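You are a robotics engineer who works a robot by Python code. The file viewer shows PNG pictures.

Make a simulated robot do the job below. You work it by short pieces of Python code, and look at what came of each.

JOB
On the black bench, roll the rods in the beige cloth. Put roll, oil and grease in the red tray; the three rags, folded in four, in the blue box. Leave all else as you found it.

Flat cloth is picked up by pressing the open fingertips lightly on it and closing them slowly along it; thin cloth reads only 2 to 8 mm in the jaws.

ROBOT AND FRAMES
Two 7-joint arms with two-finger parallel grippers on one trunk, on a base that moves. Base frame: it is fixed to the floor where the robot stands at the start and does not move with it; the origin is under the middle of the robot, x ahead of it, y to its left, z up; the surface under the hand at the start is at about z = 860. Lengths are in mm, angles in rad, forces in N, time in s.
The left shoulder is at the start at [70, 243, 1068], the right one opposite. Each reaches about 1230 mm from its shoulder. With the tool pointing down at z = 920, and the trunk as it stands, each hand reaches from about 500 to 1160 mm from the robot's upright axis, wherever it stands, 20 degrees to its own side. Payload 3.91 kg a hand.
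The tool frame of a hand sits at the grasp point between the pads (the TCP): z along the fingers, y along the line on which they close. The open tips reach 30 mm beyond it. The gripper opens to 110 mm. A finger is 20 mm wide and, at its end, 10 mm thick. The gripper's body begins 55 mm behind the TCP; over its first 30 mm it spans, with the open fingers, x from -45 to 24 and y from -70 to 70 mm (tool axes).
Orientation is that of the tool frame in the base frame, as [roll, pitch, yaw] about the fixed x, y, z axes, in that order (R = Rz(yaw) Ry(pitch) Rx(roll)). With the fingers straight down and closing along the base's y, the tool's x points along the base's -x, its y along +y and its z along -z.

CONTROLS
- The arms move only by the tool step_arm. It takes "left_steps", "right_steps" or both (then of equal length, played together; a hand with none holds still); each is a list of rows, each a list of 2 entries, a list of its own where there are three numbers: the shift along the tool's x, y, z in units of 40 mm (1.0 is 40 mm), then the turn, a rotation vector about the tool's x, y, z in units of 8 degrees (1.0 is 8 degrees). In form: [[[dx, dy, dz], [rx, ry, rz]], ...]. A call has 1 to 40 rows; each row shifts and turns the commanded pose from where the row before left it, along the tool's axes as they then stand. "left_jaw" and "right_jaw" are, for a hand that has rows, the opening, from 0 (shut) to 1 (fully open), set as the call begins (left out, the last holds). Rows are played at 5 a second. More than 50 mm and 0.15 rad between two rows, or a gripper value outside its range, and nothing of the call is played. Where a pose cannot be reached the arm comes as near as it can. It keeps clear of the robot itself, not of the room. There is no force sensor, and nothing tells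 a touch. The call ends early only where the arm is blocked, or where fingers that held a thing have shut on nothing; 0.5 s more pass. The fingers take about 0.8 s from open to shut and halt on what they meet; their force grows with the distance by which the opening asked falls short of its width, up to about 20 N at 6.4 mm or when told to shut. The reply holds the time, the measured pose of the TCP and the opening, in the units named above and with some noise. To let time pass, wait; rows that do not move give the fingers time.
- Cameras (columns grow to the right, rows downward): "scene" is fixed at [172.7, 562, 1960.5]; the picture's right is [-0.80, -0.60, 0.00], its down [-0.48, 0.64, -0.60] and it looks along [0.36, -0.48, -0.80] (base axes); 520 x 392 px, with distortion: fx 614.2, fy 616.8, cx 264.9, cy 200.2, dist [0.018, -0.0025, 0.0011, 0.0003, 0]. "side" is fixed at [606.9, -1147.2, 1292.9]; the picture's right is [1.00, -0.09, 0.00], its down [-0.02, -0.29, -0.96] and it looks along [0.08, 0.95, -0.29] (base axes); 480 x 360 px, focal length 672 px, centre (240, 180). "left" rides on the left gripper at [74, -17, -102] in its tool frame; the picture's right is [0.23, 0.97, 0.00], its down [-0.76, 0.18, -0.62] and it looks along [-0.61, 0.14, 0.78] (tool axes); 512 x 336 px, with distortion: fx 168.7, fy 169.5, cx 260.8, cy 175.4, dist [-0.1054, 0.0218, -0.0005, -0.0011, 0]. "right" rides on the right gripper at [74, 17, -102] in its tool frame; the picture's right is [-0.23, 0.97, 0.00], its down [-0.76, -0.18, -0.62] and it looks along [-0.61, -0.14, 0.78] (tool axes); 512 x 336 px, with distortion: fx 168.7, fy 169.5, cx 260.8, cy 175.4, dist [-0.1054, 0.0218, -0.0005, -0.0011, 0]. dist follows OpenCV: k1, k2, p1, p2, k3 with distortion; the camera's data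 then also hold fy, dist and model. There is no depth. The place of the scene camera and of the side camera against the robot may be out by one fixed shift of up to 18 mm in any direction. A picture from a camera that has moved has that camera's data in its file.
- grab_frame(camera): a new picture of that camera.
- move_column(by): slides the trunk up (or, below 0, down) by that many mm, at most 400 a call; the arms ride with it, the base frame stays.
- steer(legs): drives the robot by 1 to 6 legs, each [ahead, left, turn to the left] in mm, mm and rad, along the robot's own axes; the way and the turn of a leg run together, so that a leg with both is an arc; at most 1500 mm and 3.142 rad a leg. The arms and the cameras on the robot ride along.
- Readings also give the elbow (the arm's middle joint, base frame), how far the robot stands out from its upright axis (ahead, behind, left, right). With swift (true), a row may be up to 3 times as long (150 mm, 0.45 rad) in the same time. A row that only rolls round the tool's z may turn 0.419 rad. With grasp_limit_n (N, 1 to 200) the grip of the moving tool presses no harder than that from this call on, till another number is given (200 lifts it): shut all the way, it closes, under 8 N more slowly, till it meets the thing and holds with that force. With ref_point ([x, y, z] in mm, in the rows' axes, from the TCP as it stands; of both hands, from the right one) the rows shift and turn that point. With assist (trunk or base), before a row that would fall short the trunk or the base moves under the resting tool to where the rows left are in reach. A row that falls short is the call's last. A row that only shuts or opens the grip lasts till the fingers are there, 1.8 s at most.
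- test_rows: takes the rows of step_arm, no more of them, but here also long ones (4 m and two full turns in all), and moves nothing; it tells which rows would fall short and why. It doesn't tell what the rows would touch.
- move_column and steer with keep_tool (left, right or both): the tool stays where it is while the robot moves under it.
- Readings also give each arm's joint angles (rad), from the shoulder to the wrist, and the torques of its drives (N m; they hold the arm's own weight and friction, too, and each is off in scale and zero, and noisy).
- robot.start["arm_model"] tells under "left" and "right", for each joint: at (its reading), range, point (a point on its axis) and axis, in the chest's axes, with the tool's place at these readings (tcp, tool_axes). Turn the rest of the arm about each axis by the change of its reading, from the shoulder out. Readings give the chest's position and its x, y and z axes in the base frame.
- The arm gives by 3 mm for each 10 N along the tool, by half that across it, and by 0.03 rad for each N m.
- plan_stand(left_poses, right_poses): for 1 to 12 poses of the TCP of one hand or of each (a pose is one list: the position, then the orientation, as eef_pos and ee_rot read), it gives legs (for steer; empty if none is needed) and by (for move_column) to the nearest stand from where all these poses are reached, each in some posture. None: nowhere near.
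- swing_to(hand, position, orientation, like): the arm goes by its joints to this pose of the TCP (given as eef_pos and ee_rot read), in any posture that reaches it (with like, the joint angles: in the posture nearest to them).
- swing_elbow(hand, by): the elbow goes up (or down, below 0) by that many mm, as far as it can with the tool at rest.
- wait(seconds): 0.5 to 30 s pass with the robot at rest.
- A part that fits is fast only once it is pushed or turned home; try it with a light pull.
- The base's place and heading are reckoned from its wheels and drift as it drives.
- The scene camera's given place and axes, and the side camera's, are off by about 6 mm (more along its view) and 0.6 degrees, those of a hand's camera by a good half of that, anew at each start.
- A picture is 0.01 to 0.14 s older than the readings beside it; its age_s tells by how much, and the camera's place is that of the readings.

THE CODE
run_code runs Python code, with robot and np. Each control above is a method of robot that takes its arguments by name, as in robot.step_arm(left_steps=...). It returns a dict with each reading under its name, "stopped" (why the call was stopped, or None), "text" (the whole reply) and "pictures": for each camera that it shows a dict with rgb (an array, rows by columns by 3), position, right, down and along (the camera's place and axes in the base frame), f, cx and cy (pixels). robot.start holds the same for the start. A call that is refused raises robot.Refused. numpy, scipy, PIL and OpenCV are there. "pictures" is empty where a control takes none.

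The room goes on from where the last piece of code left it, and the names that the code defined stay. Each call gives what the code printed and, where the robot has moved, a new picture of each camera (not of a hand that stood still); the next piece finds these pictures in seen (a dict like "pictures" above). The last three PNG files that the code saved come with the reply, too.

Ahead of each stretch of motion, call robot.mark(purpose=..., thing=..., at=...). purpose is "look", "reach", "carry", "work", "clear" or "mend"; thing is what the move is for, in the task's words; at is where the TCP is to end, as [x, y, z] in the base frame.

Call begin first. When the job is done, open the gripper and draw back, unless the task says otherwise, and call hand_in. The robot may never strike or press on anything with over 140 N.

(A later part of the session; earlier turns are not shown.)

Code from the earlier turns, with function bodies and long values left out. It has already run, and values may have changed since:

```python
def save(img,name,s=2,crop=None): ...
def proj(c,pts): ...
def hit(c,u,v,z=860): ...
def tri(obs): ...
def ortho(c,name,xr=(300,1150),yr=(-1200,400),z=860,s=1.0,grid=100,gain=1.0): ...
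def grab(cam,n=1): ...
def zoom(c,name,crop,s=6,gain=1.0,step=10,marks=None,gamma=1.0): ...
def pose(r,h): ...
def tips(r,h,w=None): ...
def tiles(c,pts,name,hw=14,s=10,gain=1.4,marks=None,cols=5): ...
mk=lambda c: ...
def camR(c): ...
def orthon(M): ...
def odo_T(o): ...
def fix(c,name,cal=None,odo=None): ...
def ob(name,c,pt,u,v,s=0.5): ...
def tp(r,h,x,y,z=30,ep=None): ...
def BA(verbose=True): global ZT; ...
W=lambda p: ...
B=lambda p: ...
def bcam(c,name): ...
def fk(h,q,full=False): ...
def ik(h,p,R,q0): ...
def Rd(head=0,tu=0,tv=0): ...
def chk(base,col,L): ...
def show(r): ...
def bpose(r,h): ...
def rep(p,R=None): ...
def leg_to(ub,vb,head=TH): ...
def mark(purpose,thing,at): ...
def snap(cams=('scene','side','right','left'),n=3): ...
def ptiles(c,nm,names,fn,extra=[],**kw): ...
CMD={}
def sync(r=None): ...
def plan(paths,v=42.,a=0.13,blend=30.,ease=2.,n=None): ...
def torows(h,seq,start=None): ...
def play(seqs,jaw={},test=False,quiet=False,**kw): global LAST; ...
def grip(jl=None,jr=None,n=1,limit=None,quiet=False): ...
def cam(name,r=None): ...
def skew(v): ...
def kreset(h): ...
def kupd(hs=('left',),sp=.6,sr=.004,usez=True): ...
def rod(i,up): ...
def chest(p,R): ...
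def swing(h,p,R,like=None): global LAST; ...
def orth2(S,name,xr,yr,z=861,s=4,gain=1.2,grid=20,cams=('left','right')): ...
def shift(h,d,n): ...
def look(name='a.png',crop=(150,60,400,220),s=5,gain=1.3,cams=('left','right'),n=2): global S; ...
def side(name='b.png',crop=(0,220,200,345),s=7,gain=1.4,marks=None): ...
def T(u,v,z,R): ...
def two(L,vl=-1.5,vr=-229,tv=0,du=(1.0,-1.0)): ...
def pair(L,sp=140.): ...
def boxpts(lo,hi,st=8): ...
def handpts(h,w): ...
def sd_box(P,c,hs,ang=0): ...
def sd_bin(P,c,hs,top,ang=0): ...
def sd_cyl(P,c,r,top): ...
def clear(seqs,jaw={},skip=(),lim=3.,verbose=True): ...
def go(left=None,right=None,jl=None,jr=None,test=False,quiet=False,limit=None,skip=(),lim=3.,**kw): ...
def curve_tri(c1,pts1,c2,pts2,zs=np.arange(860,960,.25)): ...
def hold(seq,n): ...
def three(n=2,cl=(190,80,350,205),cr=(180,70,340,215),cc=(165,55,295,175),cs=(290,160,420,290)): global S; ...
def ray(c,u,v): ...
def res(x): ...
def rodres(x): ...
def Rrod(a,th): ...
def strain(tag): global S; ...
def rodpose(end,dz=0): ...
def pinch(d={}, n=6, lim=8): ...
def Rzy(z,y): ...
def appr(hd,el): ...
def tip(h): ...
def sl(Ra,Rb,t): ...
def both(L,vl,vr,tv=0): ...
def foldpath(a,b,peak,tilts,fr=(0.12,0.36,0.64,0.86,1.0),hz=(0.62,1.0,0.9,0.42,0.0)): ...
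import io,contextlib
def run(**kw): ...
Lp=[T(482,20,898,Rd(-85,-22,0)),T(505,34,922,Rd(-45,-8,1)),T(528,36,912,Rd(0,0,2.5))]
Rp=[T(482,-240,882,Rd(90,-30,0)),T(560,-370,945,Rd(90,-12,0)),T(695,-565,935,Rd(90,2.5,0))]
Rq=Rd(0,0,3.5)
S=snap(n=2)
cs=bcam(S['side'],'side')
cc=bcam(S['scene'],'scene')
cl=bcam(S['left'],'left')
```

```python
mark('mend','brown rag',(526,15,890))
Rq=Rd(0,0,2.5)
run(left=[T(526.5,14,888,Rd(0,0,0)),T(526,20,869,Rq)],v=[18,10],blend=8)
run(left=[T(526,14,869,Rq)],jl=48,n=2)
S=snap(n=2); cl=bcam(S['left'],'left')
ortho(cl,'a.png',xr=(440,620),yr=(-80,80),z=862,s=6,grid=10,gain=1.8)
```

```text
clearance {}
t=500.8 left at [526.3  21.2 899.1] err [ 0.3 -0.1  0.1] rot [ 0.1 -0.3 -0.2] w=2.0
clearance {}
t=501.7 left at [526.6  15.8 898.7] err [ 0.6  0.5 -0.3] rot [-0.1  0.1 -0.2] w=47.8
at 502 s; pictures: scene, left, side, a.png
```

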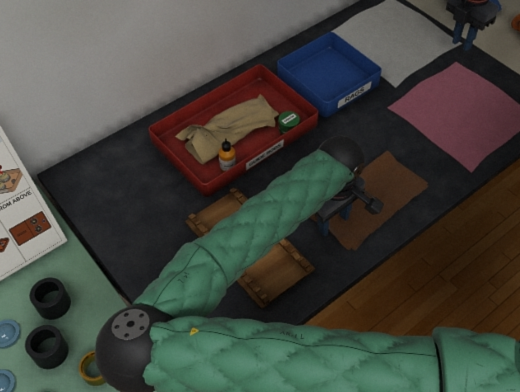

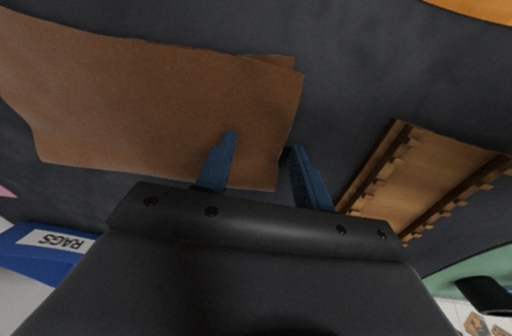

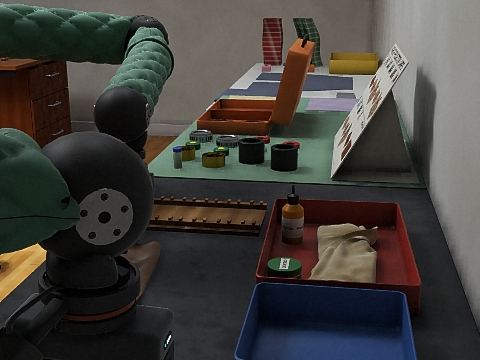

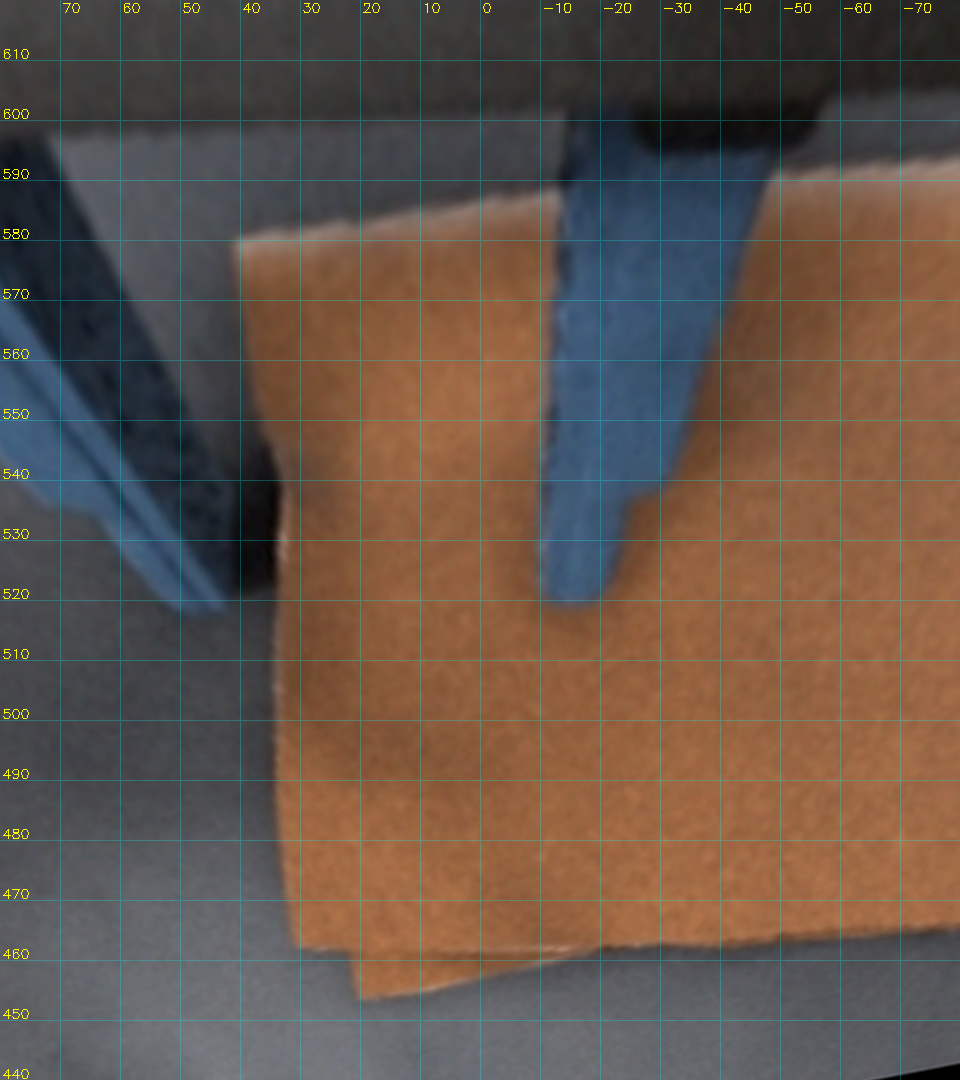

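```python
print(tip('left'),tip('right'))
```

```text
[526.  14. 869.] [ 695.2 -564.7  934.2]
at 502 s; pictures: none, as the robot has not moved
```

```python
S=snap(n=3)
zoom(S['left'],'a.png',(130,40,400,260),s=4,gain=1.6,step=20)
c=bcam(S['scene'],'scene')
ortho(c,'b.png',xr=(380,1080),yr=(-720,300),z=861,s=1.2,grid=50,gain=1.6)
zoom(S['side'],'c.png',(0,60,480,360),s=2.5,gain=1.4,step=20)
```

```text
at 502 s; pictures: a.png, b.png, c.png
```

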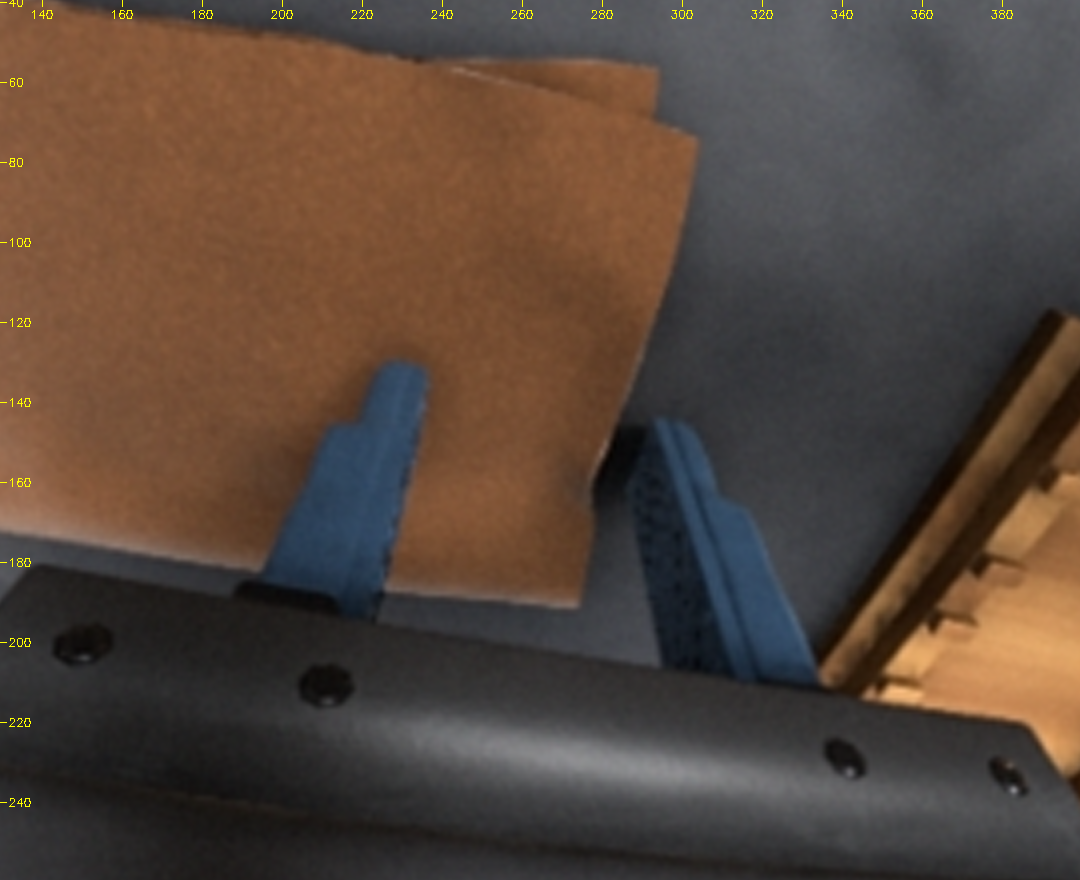

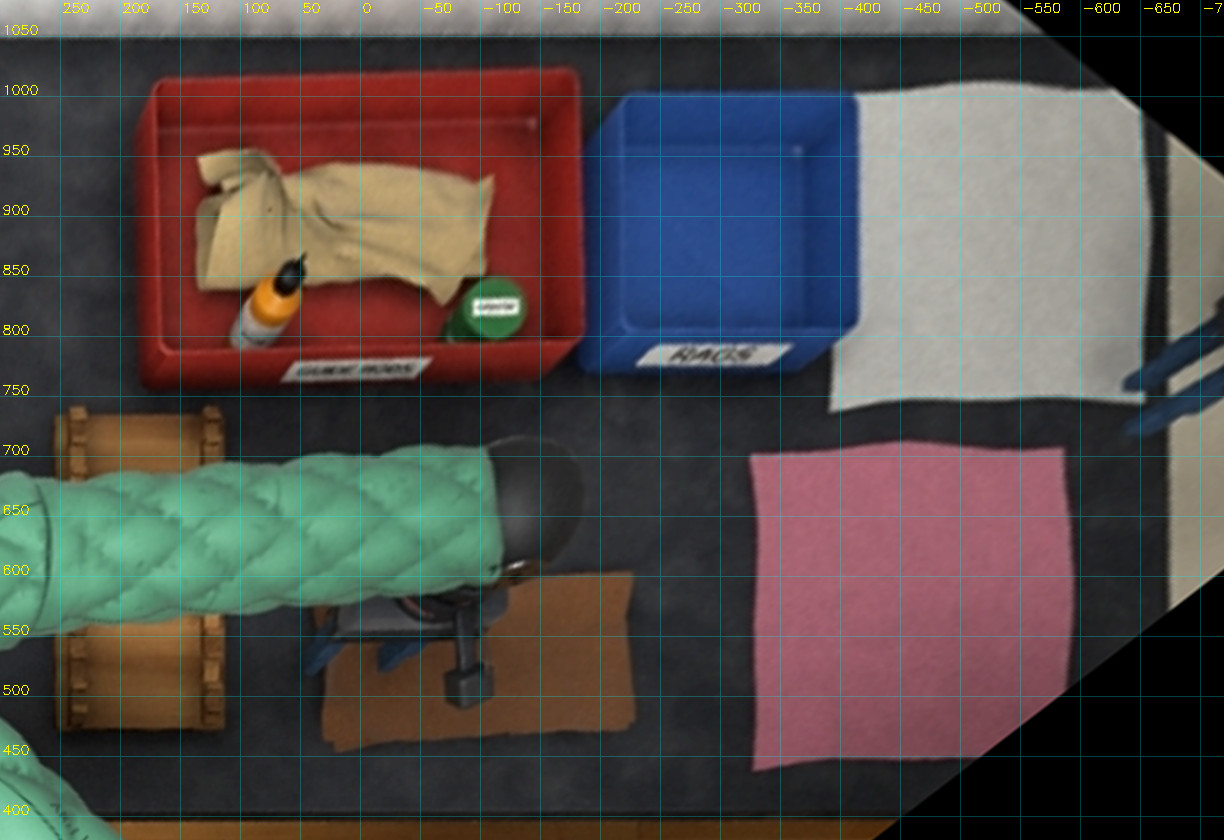

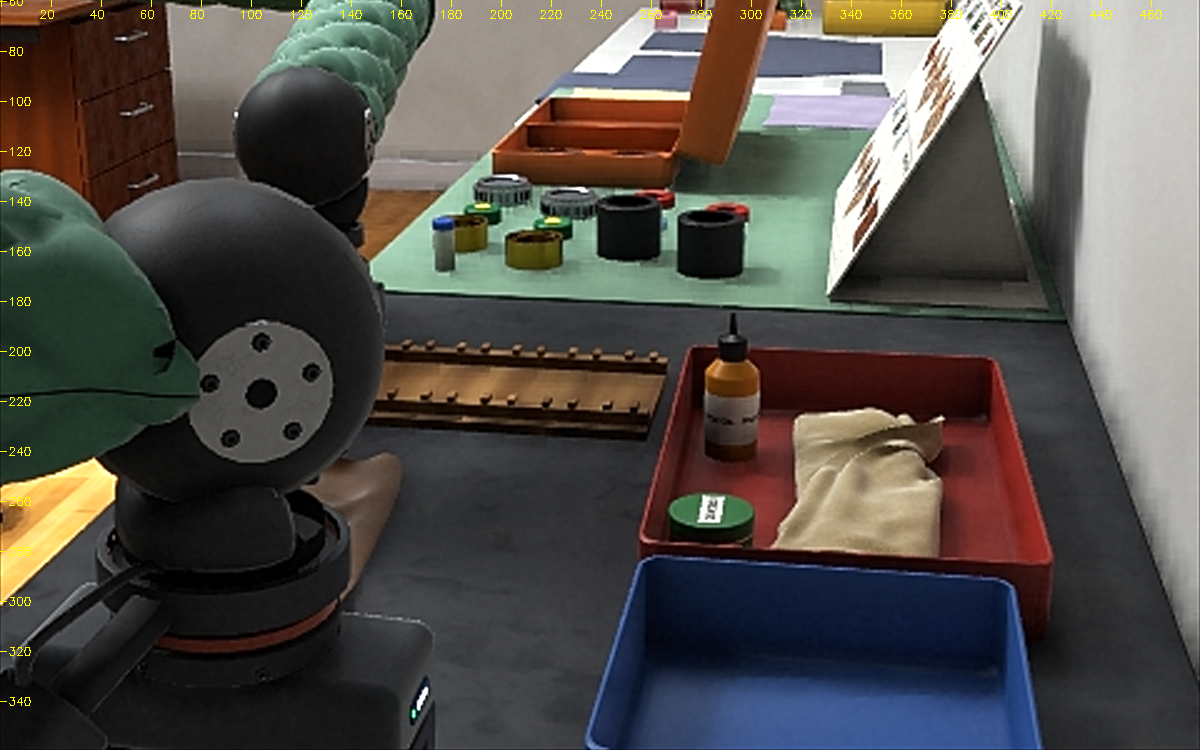

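```python
mark('reach','brown rag',(526,14,889))
Rq=Rd(0,0,2.5)
go(left=[T(526,14,859.6,Rq)],v=4,n=None) if False else None
p0=CMD['left'][0].copy()
sq=hold(shift('left',np.array([0,0,-9.4]),3),1)
play({'left':sq},{})
# close slowly, inner finger stays
N=9
seq=[]
for k in range(N):
    f=(k+1)/N
    seq.append(T(526,14-20*f,859.6-0.3*f,Rd(0,0,2.5+3*f)))
r=play({'left':hold(seq,2)},{'left':0},grasp_limit_n=7)
S=snap(('left','scene'),n=2)
zoom(S['left'],'a.png',(160,40,370,230),s=5,gain=1.6,step=20)
```

```text
t=502.8 left at [526.8  15.6 891.3] err [0.8 0.3 1.7] rot [ 0.1  0.1 -0.1] w=48.0
t=505.6 left at [526.6  -2.3 891.8] err [0.6 0.9 2.6] rot [ 0.6 -0.3 -0. ] w=28.5
at 506 s; pictures: scene, left, side, a.png
```

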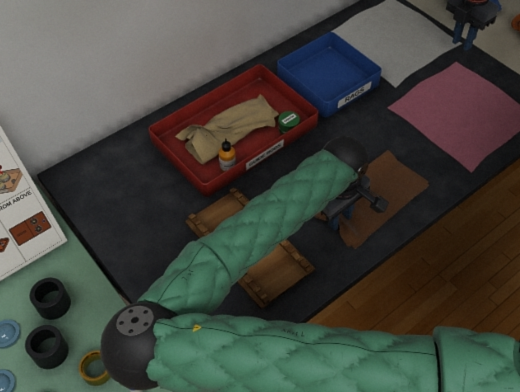

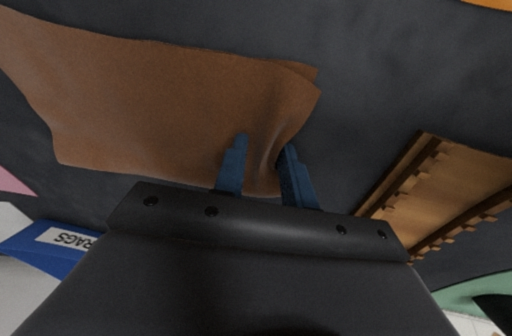

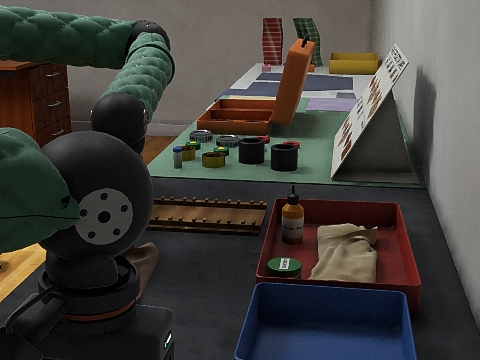

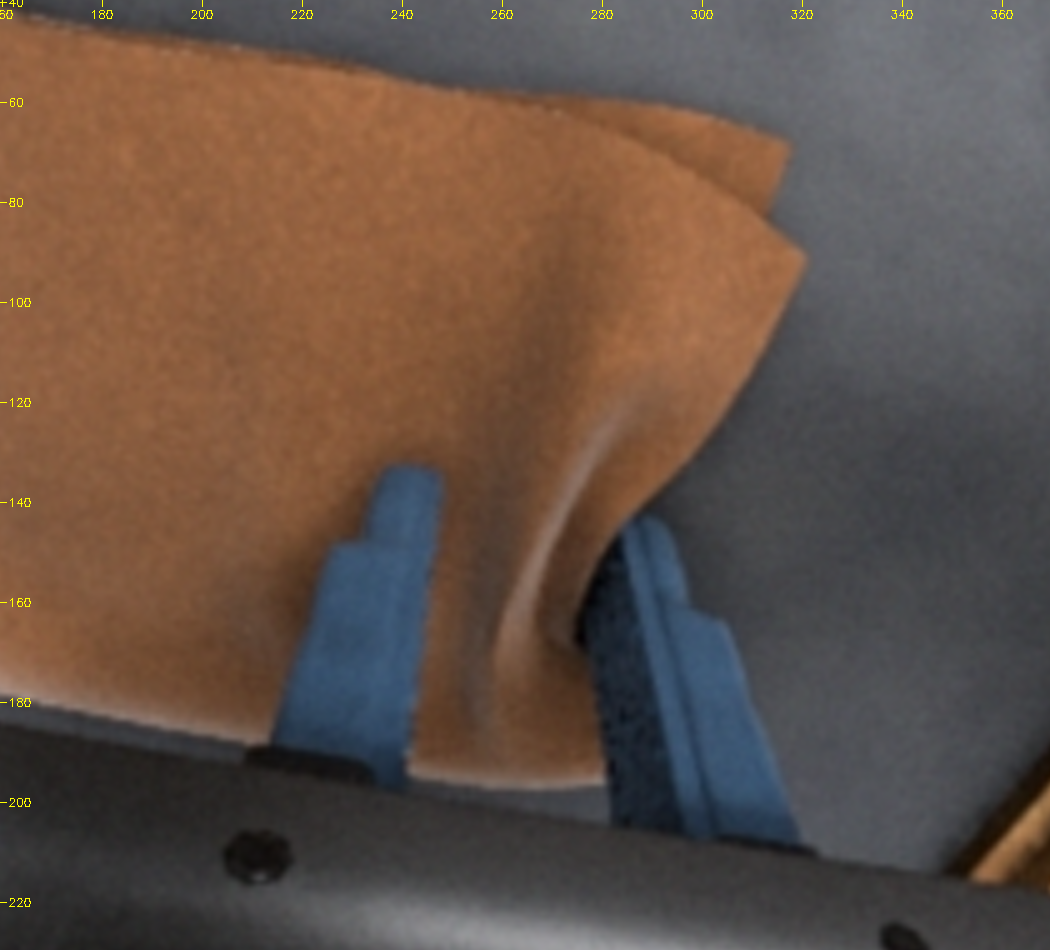

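```python
seq=[T(526,-6-3*(k+1)/3,859.6,Rd(0,0,5.5)) for k in range(3)]
r=play({'left':hold(seq,2)},{'left':0},grasp_limit_n=200)
S=snap(('left','scene'),n=2)
zoom(S['left'],'a.png',(160,40,370,230),s=5,gain=1.6,step=20)
```

```text
t=506.7 left at [526.5  -5.9 892.6] err [0.5 0.2 3.1] rot [ 0.1 -0.2 -0.1] w=4.0
at 507 s; pictures: scene, left, side, a.png
```

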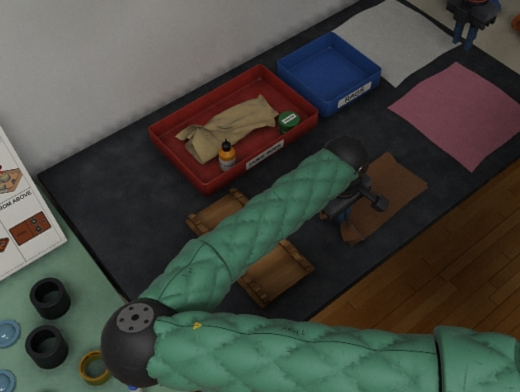

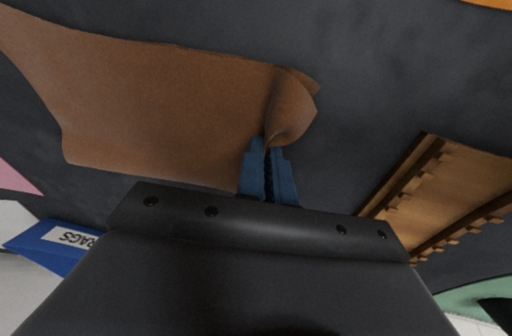

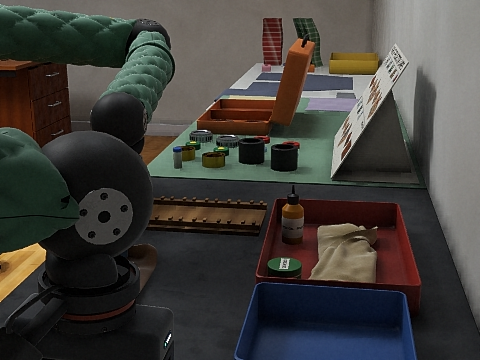

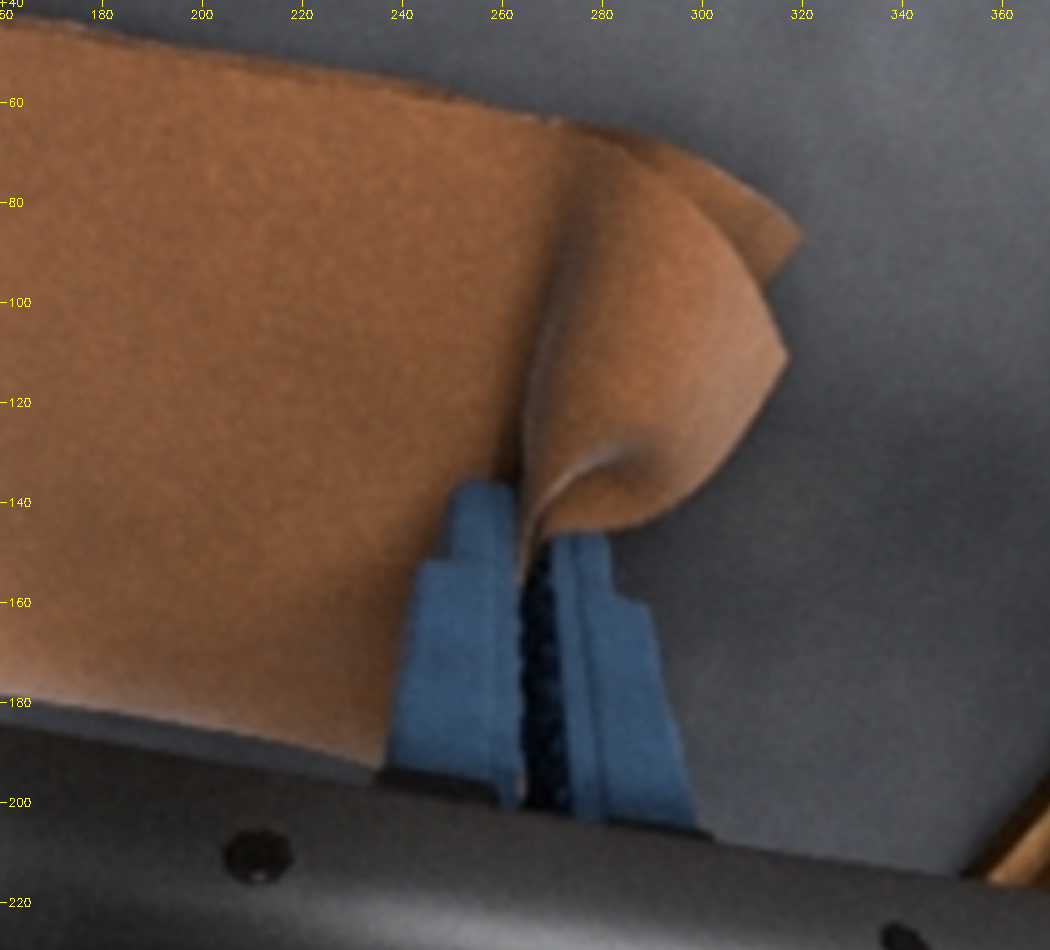

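```python
mark('work','brown rag',(537,-195,897))
FP=foldpath((526,-9,860),(537,-182,872),938,None)
print(np.round(FP))
tl=[2,-8,-18,-28,-32]
WP=[T(*p,Rd(0,0,t)) for p,t in zip(FP,tl)]
go(left=WP,test=True,v=14)
run(left=WP[:2],jl=0,v=14,limit=200)
S=snap(('left','scene','side'),n=2)
zoom(S['left'],'a.png',(130,20,400,240),s=4,gain=1.6,step=20)
zoom(S['scene'],'b.png',(290,130,450,270),s=7,gain=1.8,step=20)
```

```text
[[ 527.  -30.  913.]
 [ 530.  -71.  938.]
 [ 533. -120.  931.]
 [ 535. -158.  900.]
 [ 537. -182.  872.]]
clearance {}
21 rows: every row is in reach
clearance {}
t=509.2 left at [530.6 -75.2 967.8] err [0.7 0.3 0.1] rot [ 0.3 -0.1 -0.1] w=3.8
at 509 s; pictures: scene, left, side, a.png, b.png
```

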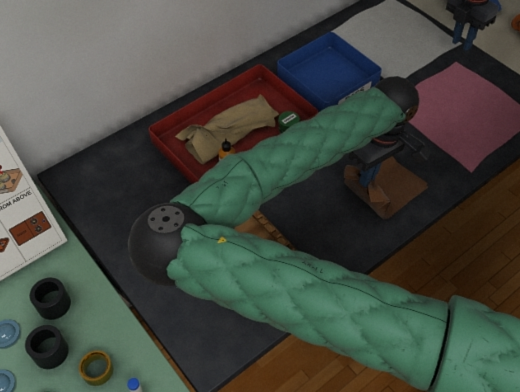

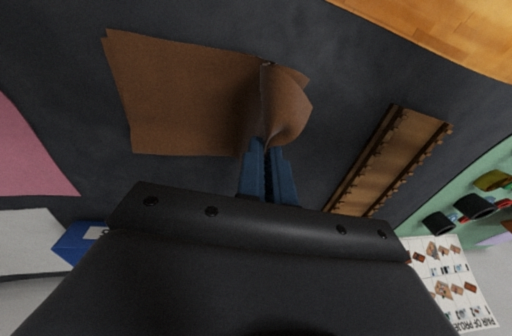

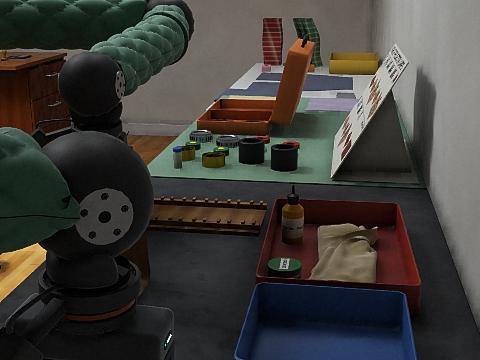

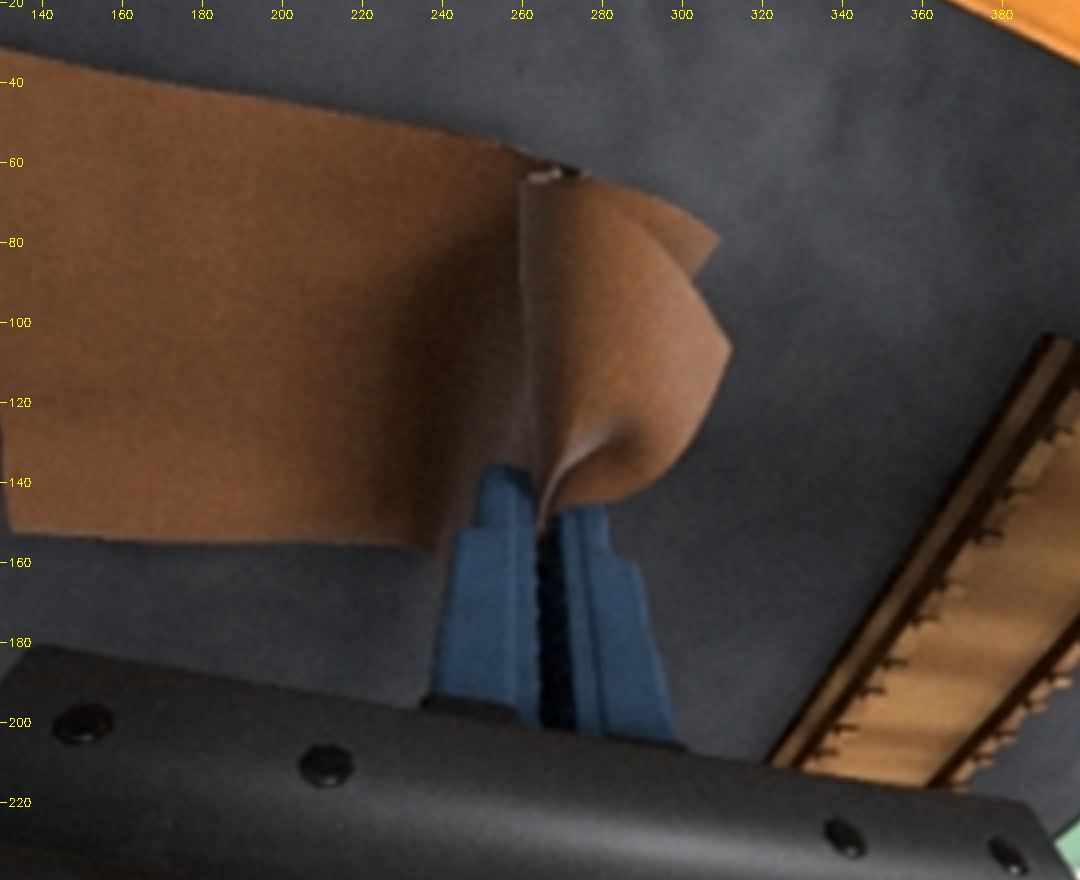

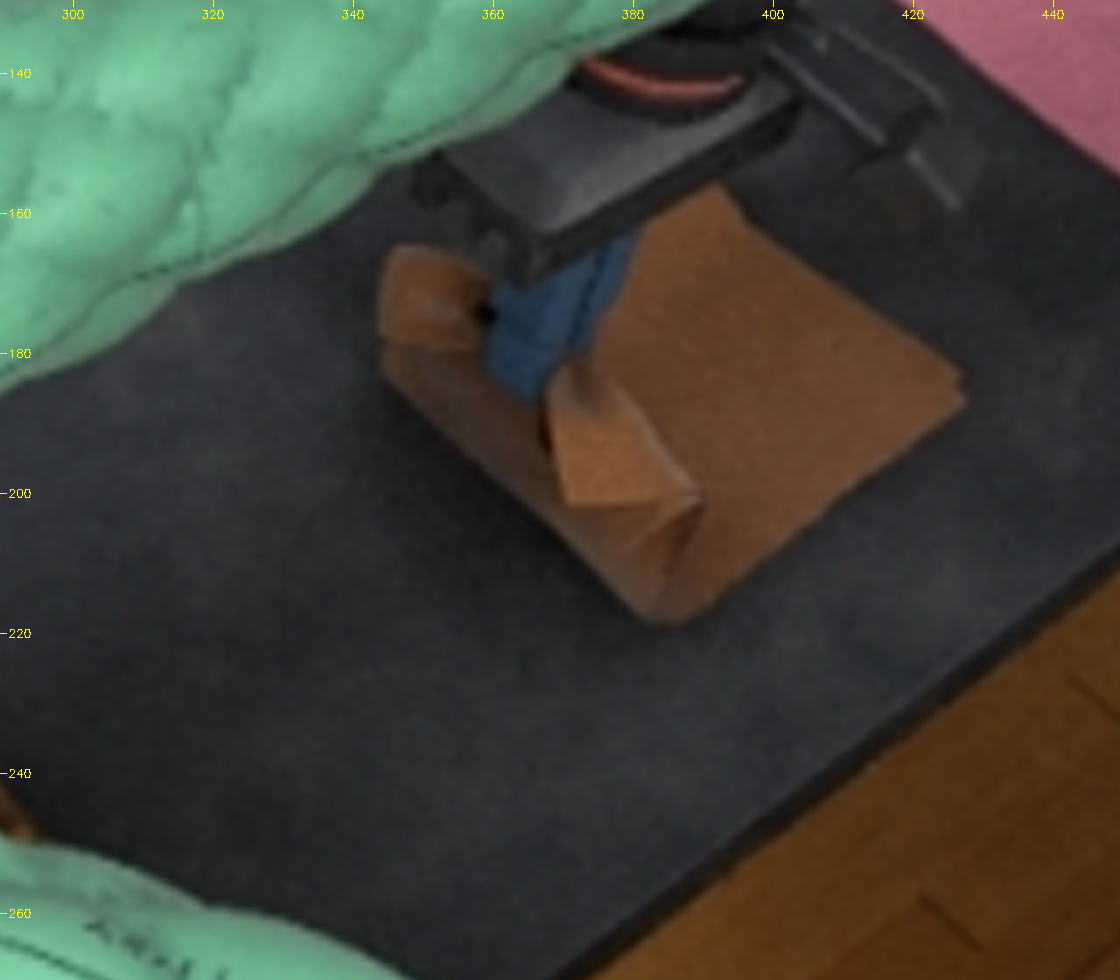

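```python
c=bcam(S['scene'],'scene')
for p in [(392.5,155.5),(426.5,183),(427.5,186.5),(397,163)]: print(p,hit(c,*p,863).round())
c=bcam(S['left'],'left')
for p in [(105,28),(101,38),(133,152),(130,130)]: print(p,hit(c,*p,863).round())
ortho(c,'a.png',xr=(420,680),yr=(-280,20),z=863,s=3,grid=20,gain=1.8)
```

```text
(392.5, 155.5) [ 583. -223.  863.]
(426.5, 183) [ 479. -225.  863.]
(427.5, 186.5) [ 471. -219.  863.]
(397, 163) [ 561. -215.  863.]
(105, 28) [ 471. -220.  863.]
(101, 38) [ 479. -225.  863.]
(133, 152) [ 603. -221.  863.]
(130, 130) [ 570. -218.  863.]
at 509 s; pictures: a.png
```

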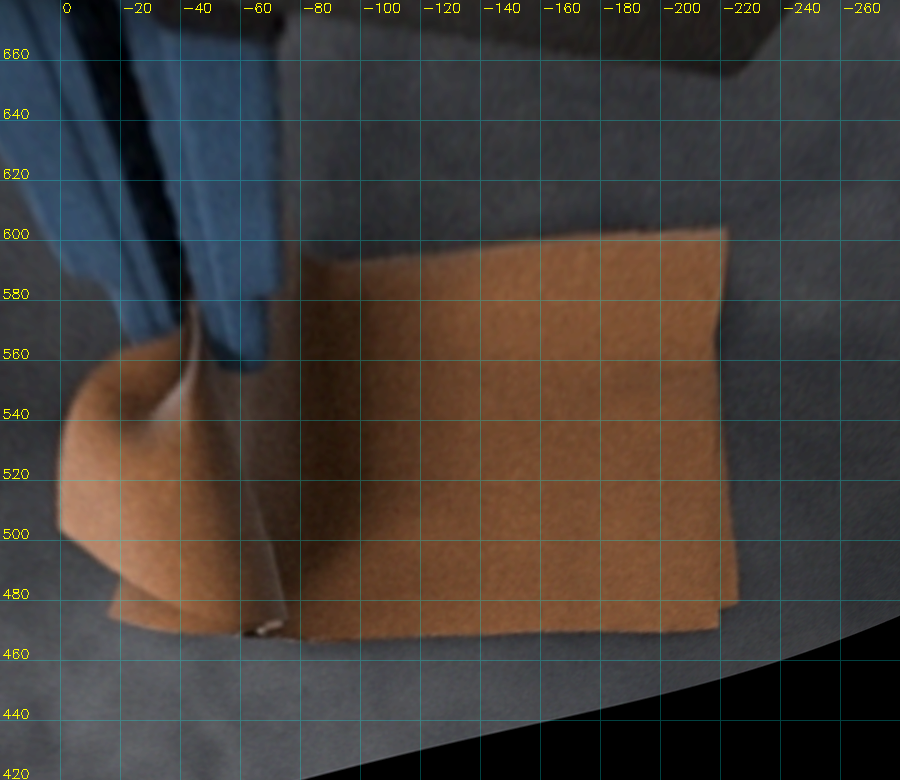

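```python
WP=[T(533,-120,930,Rd(0,0,-20)),T(535,-160,902,Rd(0,0,-32)),T(536,-181,877,Rd(0,0,-38))]
run(left=WP,jl=0,v=14,limit=200)
S=snap(('left','scene','side'),n=2)
zoom(S['left'],'a.png',(130,20,400,240),s=4,gain=1.6,step=20)
zoom(S['scene'],'b.png',(320,110,460,240),s=7,gain=1.8,step=20)
```

```text
clearance {}
t=512.3 left at [ 536.3 -198.8  901.2] err [0.3 0.7 0.6] rot [-0.1 -0.1 -0. ] w=3.8
at 512 s; pictures: scene, left, side, a.png, b.png
```

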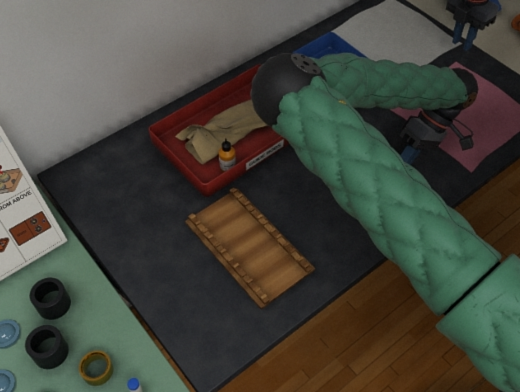

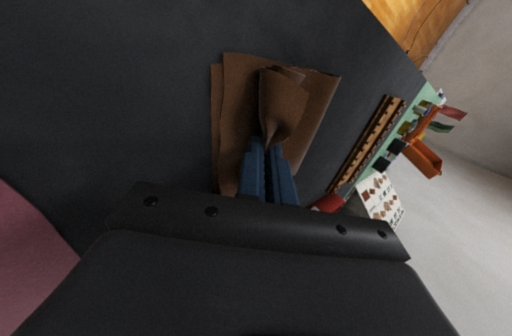

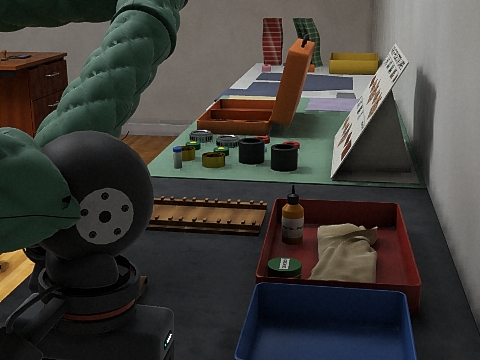

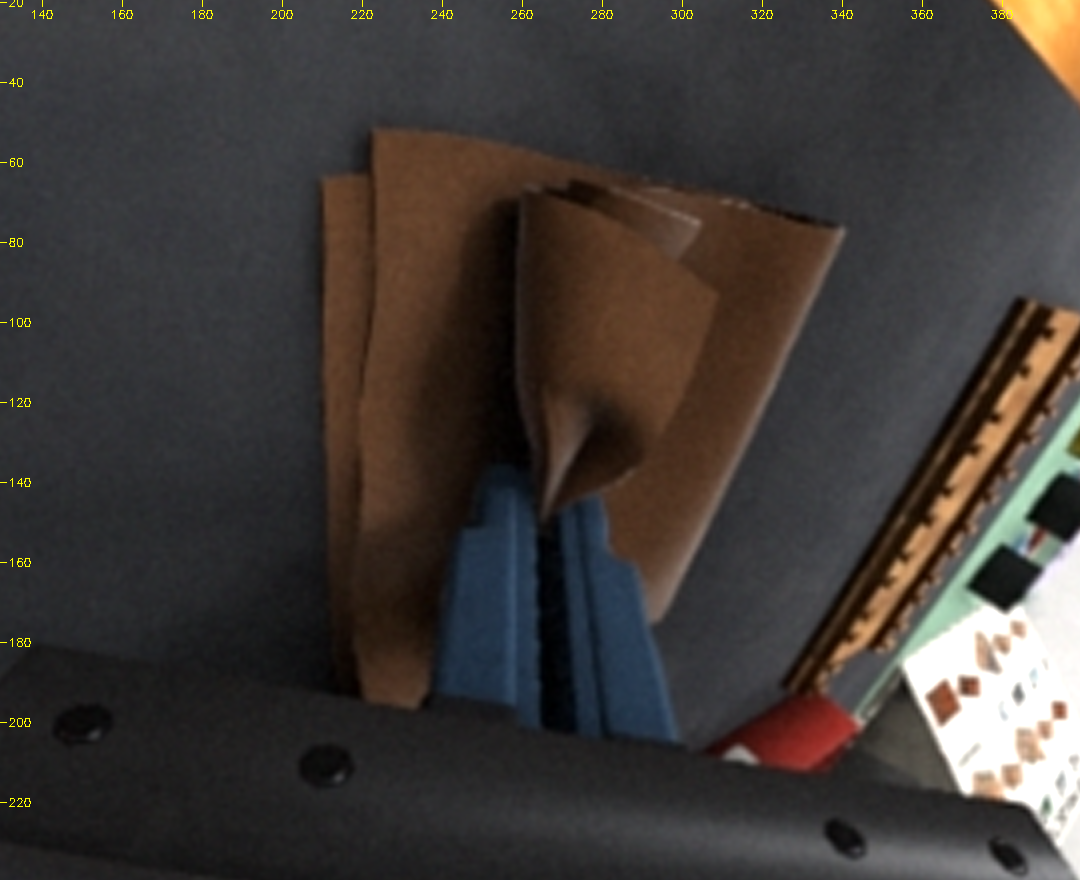

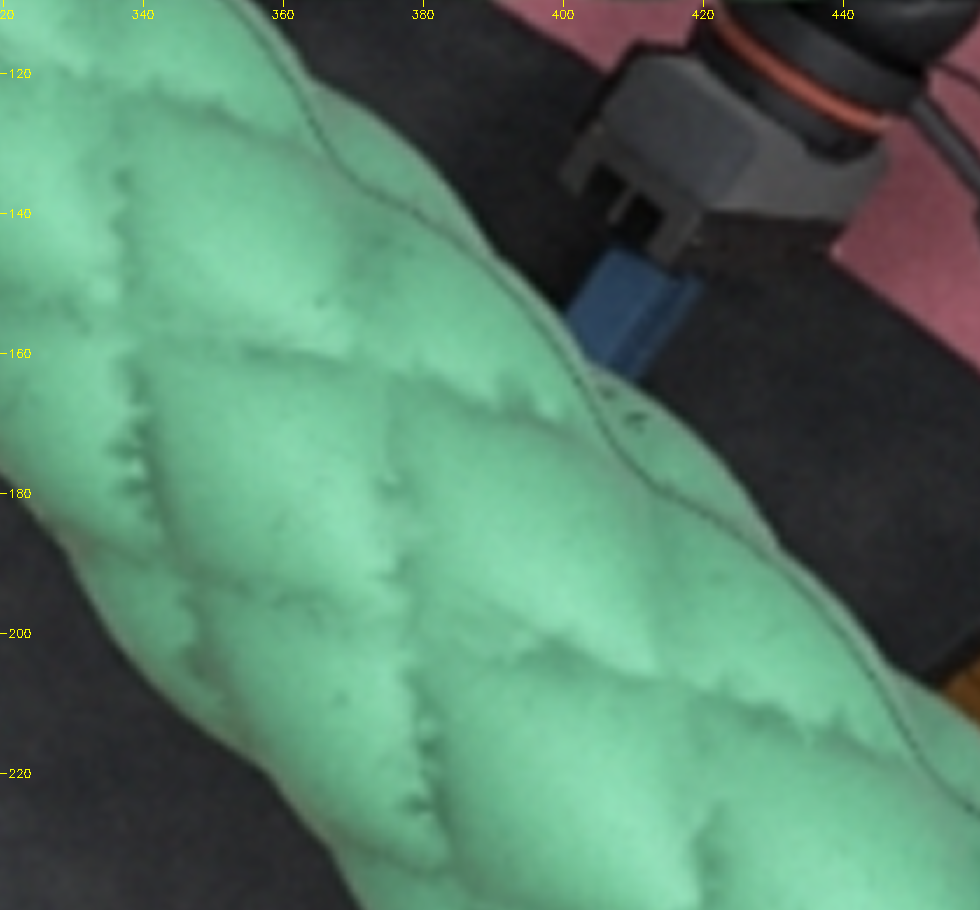

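```python
c=bcam(S['left'],'left')
for p in [(222,52),(210,64),(219,160),(211,160)]: print('base',p,hit(c,*p,863).round())
for p in [(260,68),(259,110),(309,93),(304,76),(272,65),(341,77),(293,175)]:
    print(p,[hit(c,*p,z).round() for z in (870,880,890,900)])
```

```text
base (222, 52) [ 471. -220.  863.]
base (210, 64) [ 479. -227.  863.]
base (219, 160) [ 552. -213.  863.]
base (211, 160) [ 550. -221.  863.]
(260, 68) [array([ 476., -194.,  870.]), array([ 475., -203.,  880.]), array([ 473., -211.,  890.]), array([ 472., -219.,  900.])]
(259, 110) [array([ 505., -187.,  870.]), array([ 501., -196.,  880.]), array([ 497., -204.,  890.]), array([ 493., -213.,  900.])]
(309, 93) [array([ 488., -131.,  870.]), array([ 486., -145.,  880.]), array([ 484., -160.,  890.]), array([ 481., -174.,  900.])]
(304, 76) [array([ 475., -146.,  870.]), array([ 474., -159.,  880.]), array([ 473., -172.,  890.]), array([ 472., -185.,  900.])]
(272, 65) [array([ 472., -185.,  870.]), array([ 472., -194.,  880.]), array([ 471., -203.,  890.]), array([ 470., -212.,  900.])]
(341, 77) [array([468., -85., 870.]), array([ 468., -104.,  880.]), array([ 467., -123.,  890.]), array([ 467., -142.,  900.])]
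(293, 175) [array([601., -96., 870.]), array([ 587., -113.,  880.]), array([ 574., -131.,  890.]), array([ 560., -149.,  900.])]
at 512 s; pictures: none, as the robot has not moved
```

```python
mark('clear','brown rag',(536,-240,945))
R38=Rd(0,0,-38)
seq=[T(536,-182,879.5,R38),T(536,-184,882,R38),T(536,-188,883,R38)]
play({'left':seq},{'left':20},quiet=True)
run(left=[T(536,-212,888,R38),T(536,-228,915,Rd(0,0,-30))],jl=20,v=10)
S=snap(('left','scene','side'),n=2)
zoom(S['left'],'a.png',(180,20,420,240),s=4,gain=1.6,step=20)
```

```text
clearance {}
t=515.7 left at [ 535.7 -243.   941.2] err [-0.3 -0.   0.2] rot [-0.1 -0.2 -0. ] w=19.8
at 516 s; pictures: scene, left, side, a.png
```

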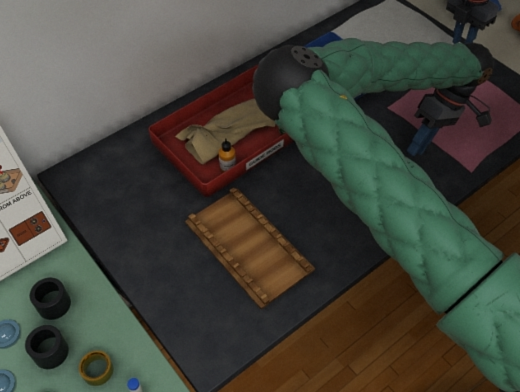

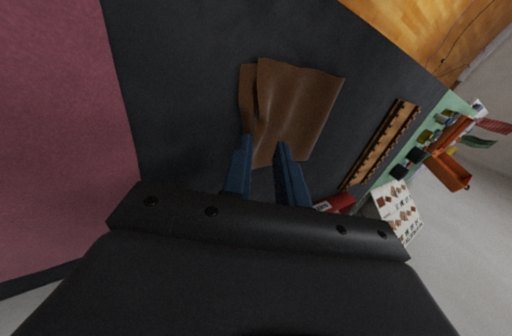

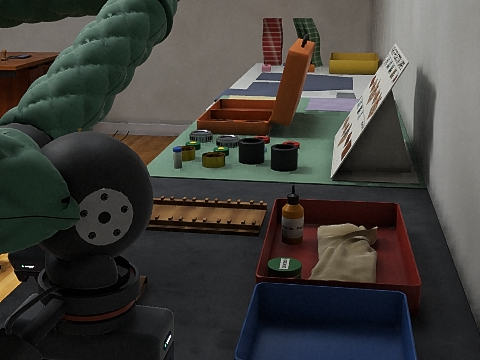

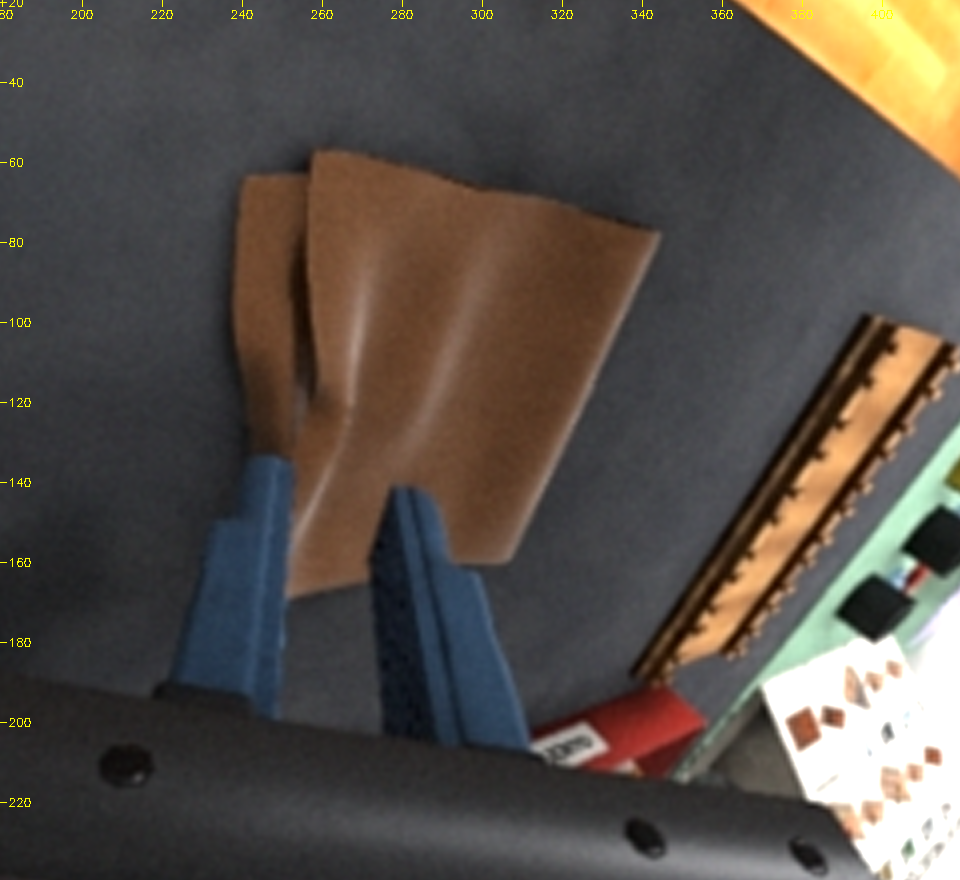

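```python
S=snap(('left',),n=3)
c=bcam(S['left'],'left')
ortho(c,'a.png',xr=(440,640),yr=(-280,-40),z=868,s=4,grid=20,gain=1.8)
for p in [(344.5,77),(307,159),(258,57),(241,63),(252,169)]:
    print(p,[hit(c,*p,z).round() for z in (865,872,880,890)])
```

```text
(344.5, 77) [array([467., -87., 865.]), array([467., -97., 872.]), array([ 466., -109.,  880.]), array([ 466., -123.,  890.])]
(307, 159) [array([601., -86., 865.]), array([595., -96., 872.]), array([ 588., -108.,  880.]), array([ 579., -122.,  890.])]
(258, 57) [array([ 471., -221.,  865.]), array([ 471., -225.,  872.]), array([ 470., -229.,  880.]), array([ 470., -235.,  890.])]
(241, 63) [array([ 479., -236.,  865.]), array([ 478., -240.,  872.]), array([ 477., -243.,  880.]), array([ 476., -248.,  890.])]
(252, 169) [array([ 604., -196.,  865.]), array([ 598., -201.,  872.]), array([ 591., -207.,  880.]), array([ 582., -214.,  890.])]
at 516 s; pictures: a.png
```

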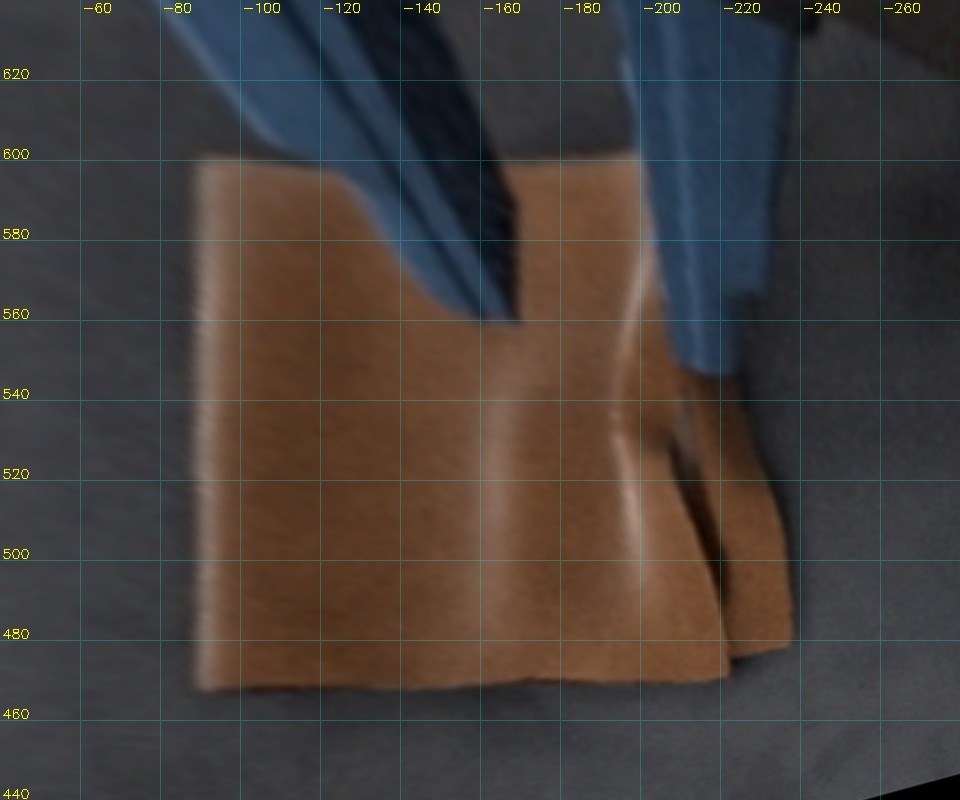

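```python
mark('reach','brown rag',(533,-110,892))
run(left=[T(534,-170,922,Rd(0,0,-12)),T(533,-112,893,Rd(0,0,4))],jl=42,v=22)
S=snap(('left','scene','side'),n=3)
c=bcam(S['left'],'left')
zoom(S['left'],'a.png',(110,20,350,220),s=4.5,gain=1.6,step=20)
ortho(c,'b.png',xr=(440,640),yr=(-280,-40),z=868,s=4,grid=20,gain=1.8)
```

```text
clearance {}
t=517.8 left at [ 533.3 -110.3  923.6] err [ 0.3 -0.4  0.7] rot [ 0.  -0.  -0.1] w=41.8
at 518 s; pictures: scene, left, side, a.png, b.png
```

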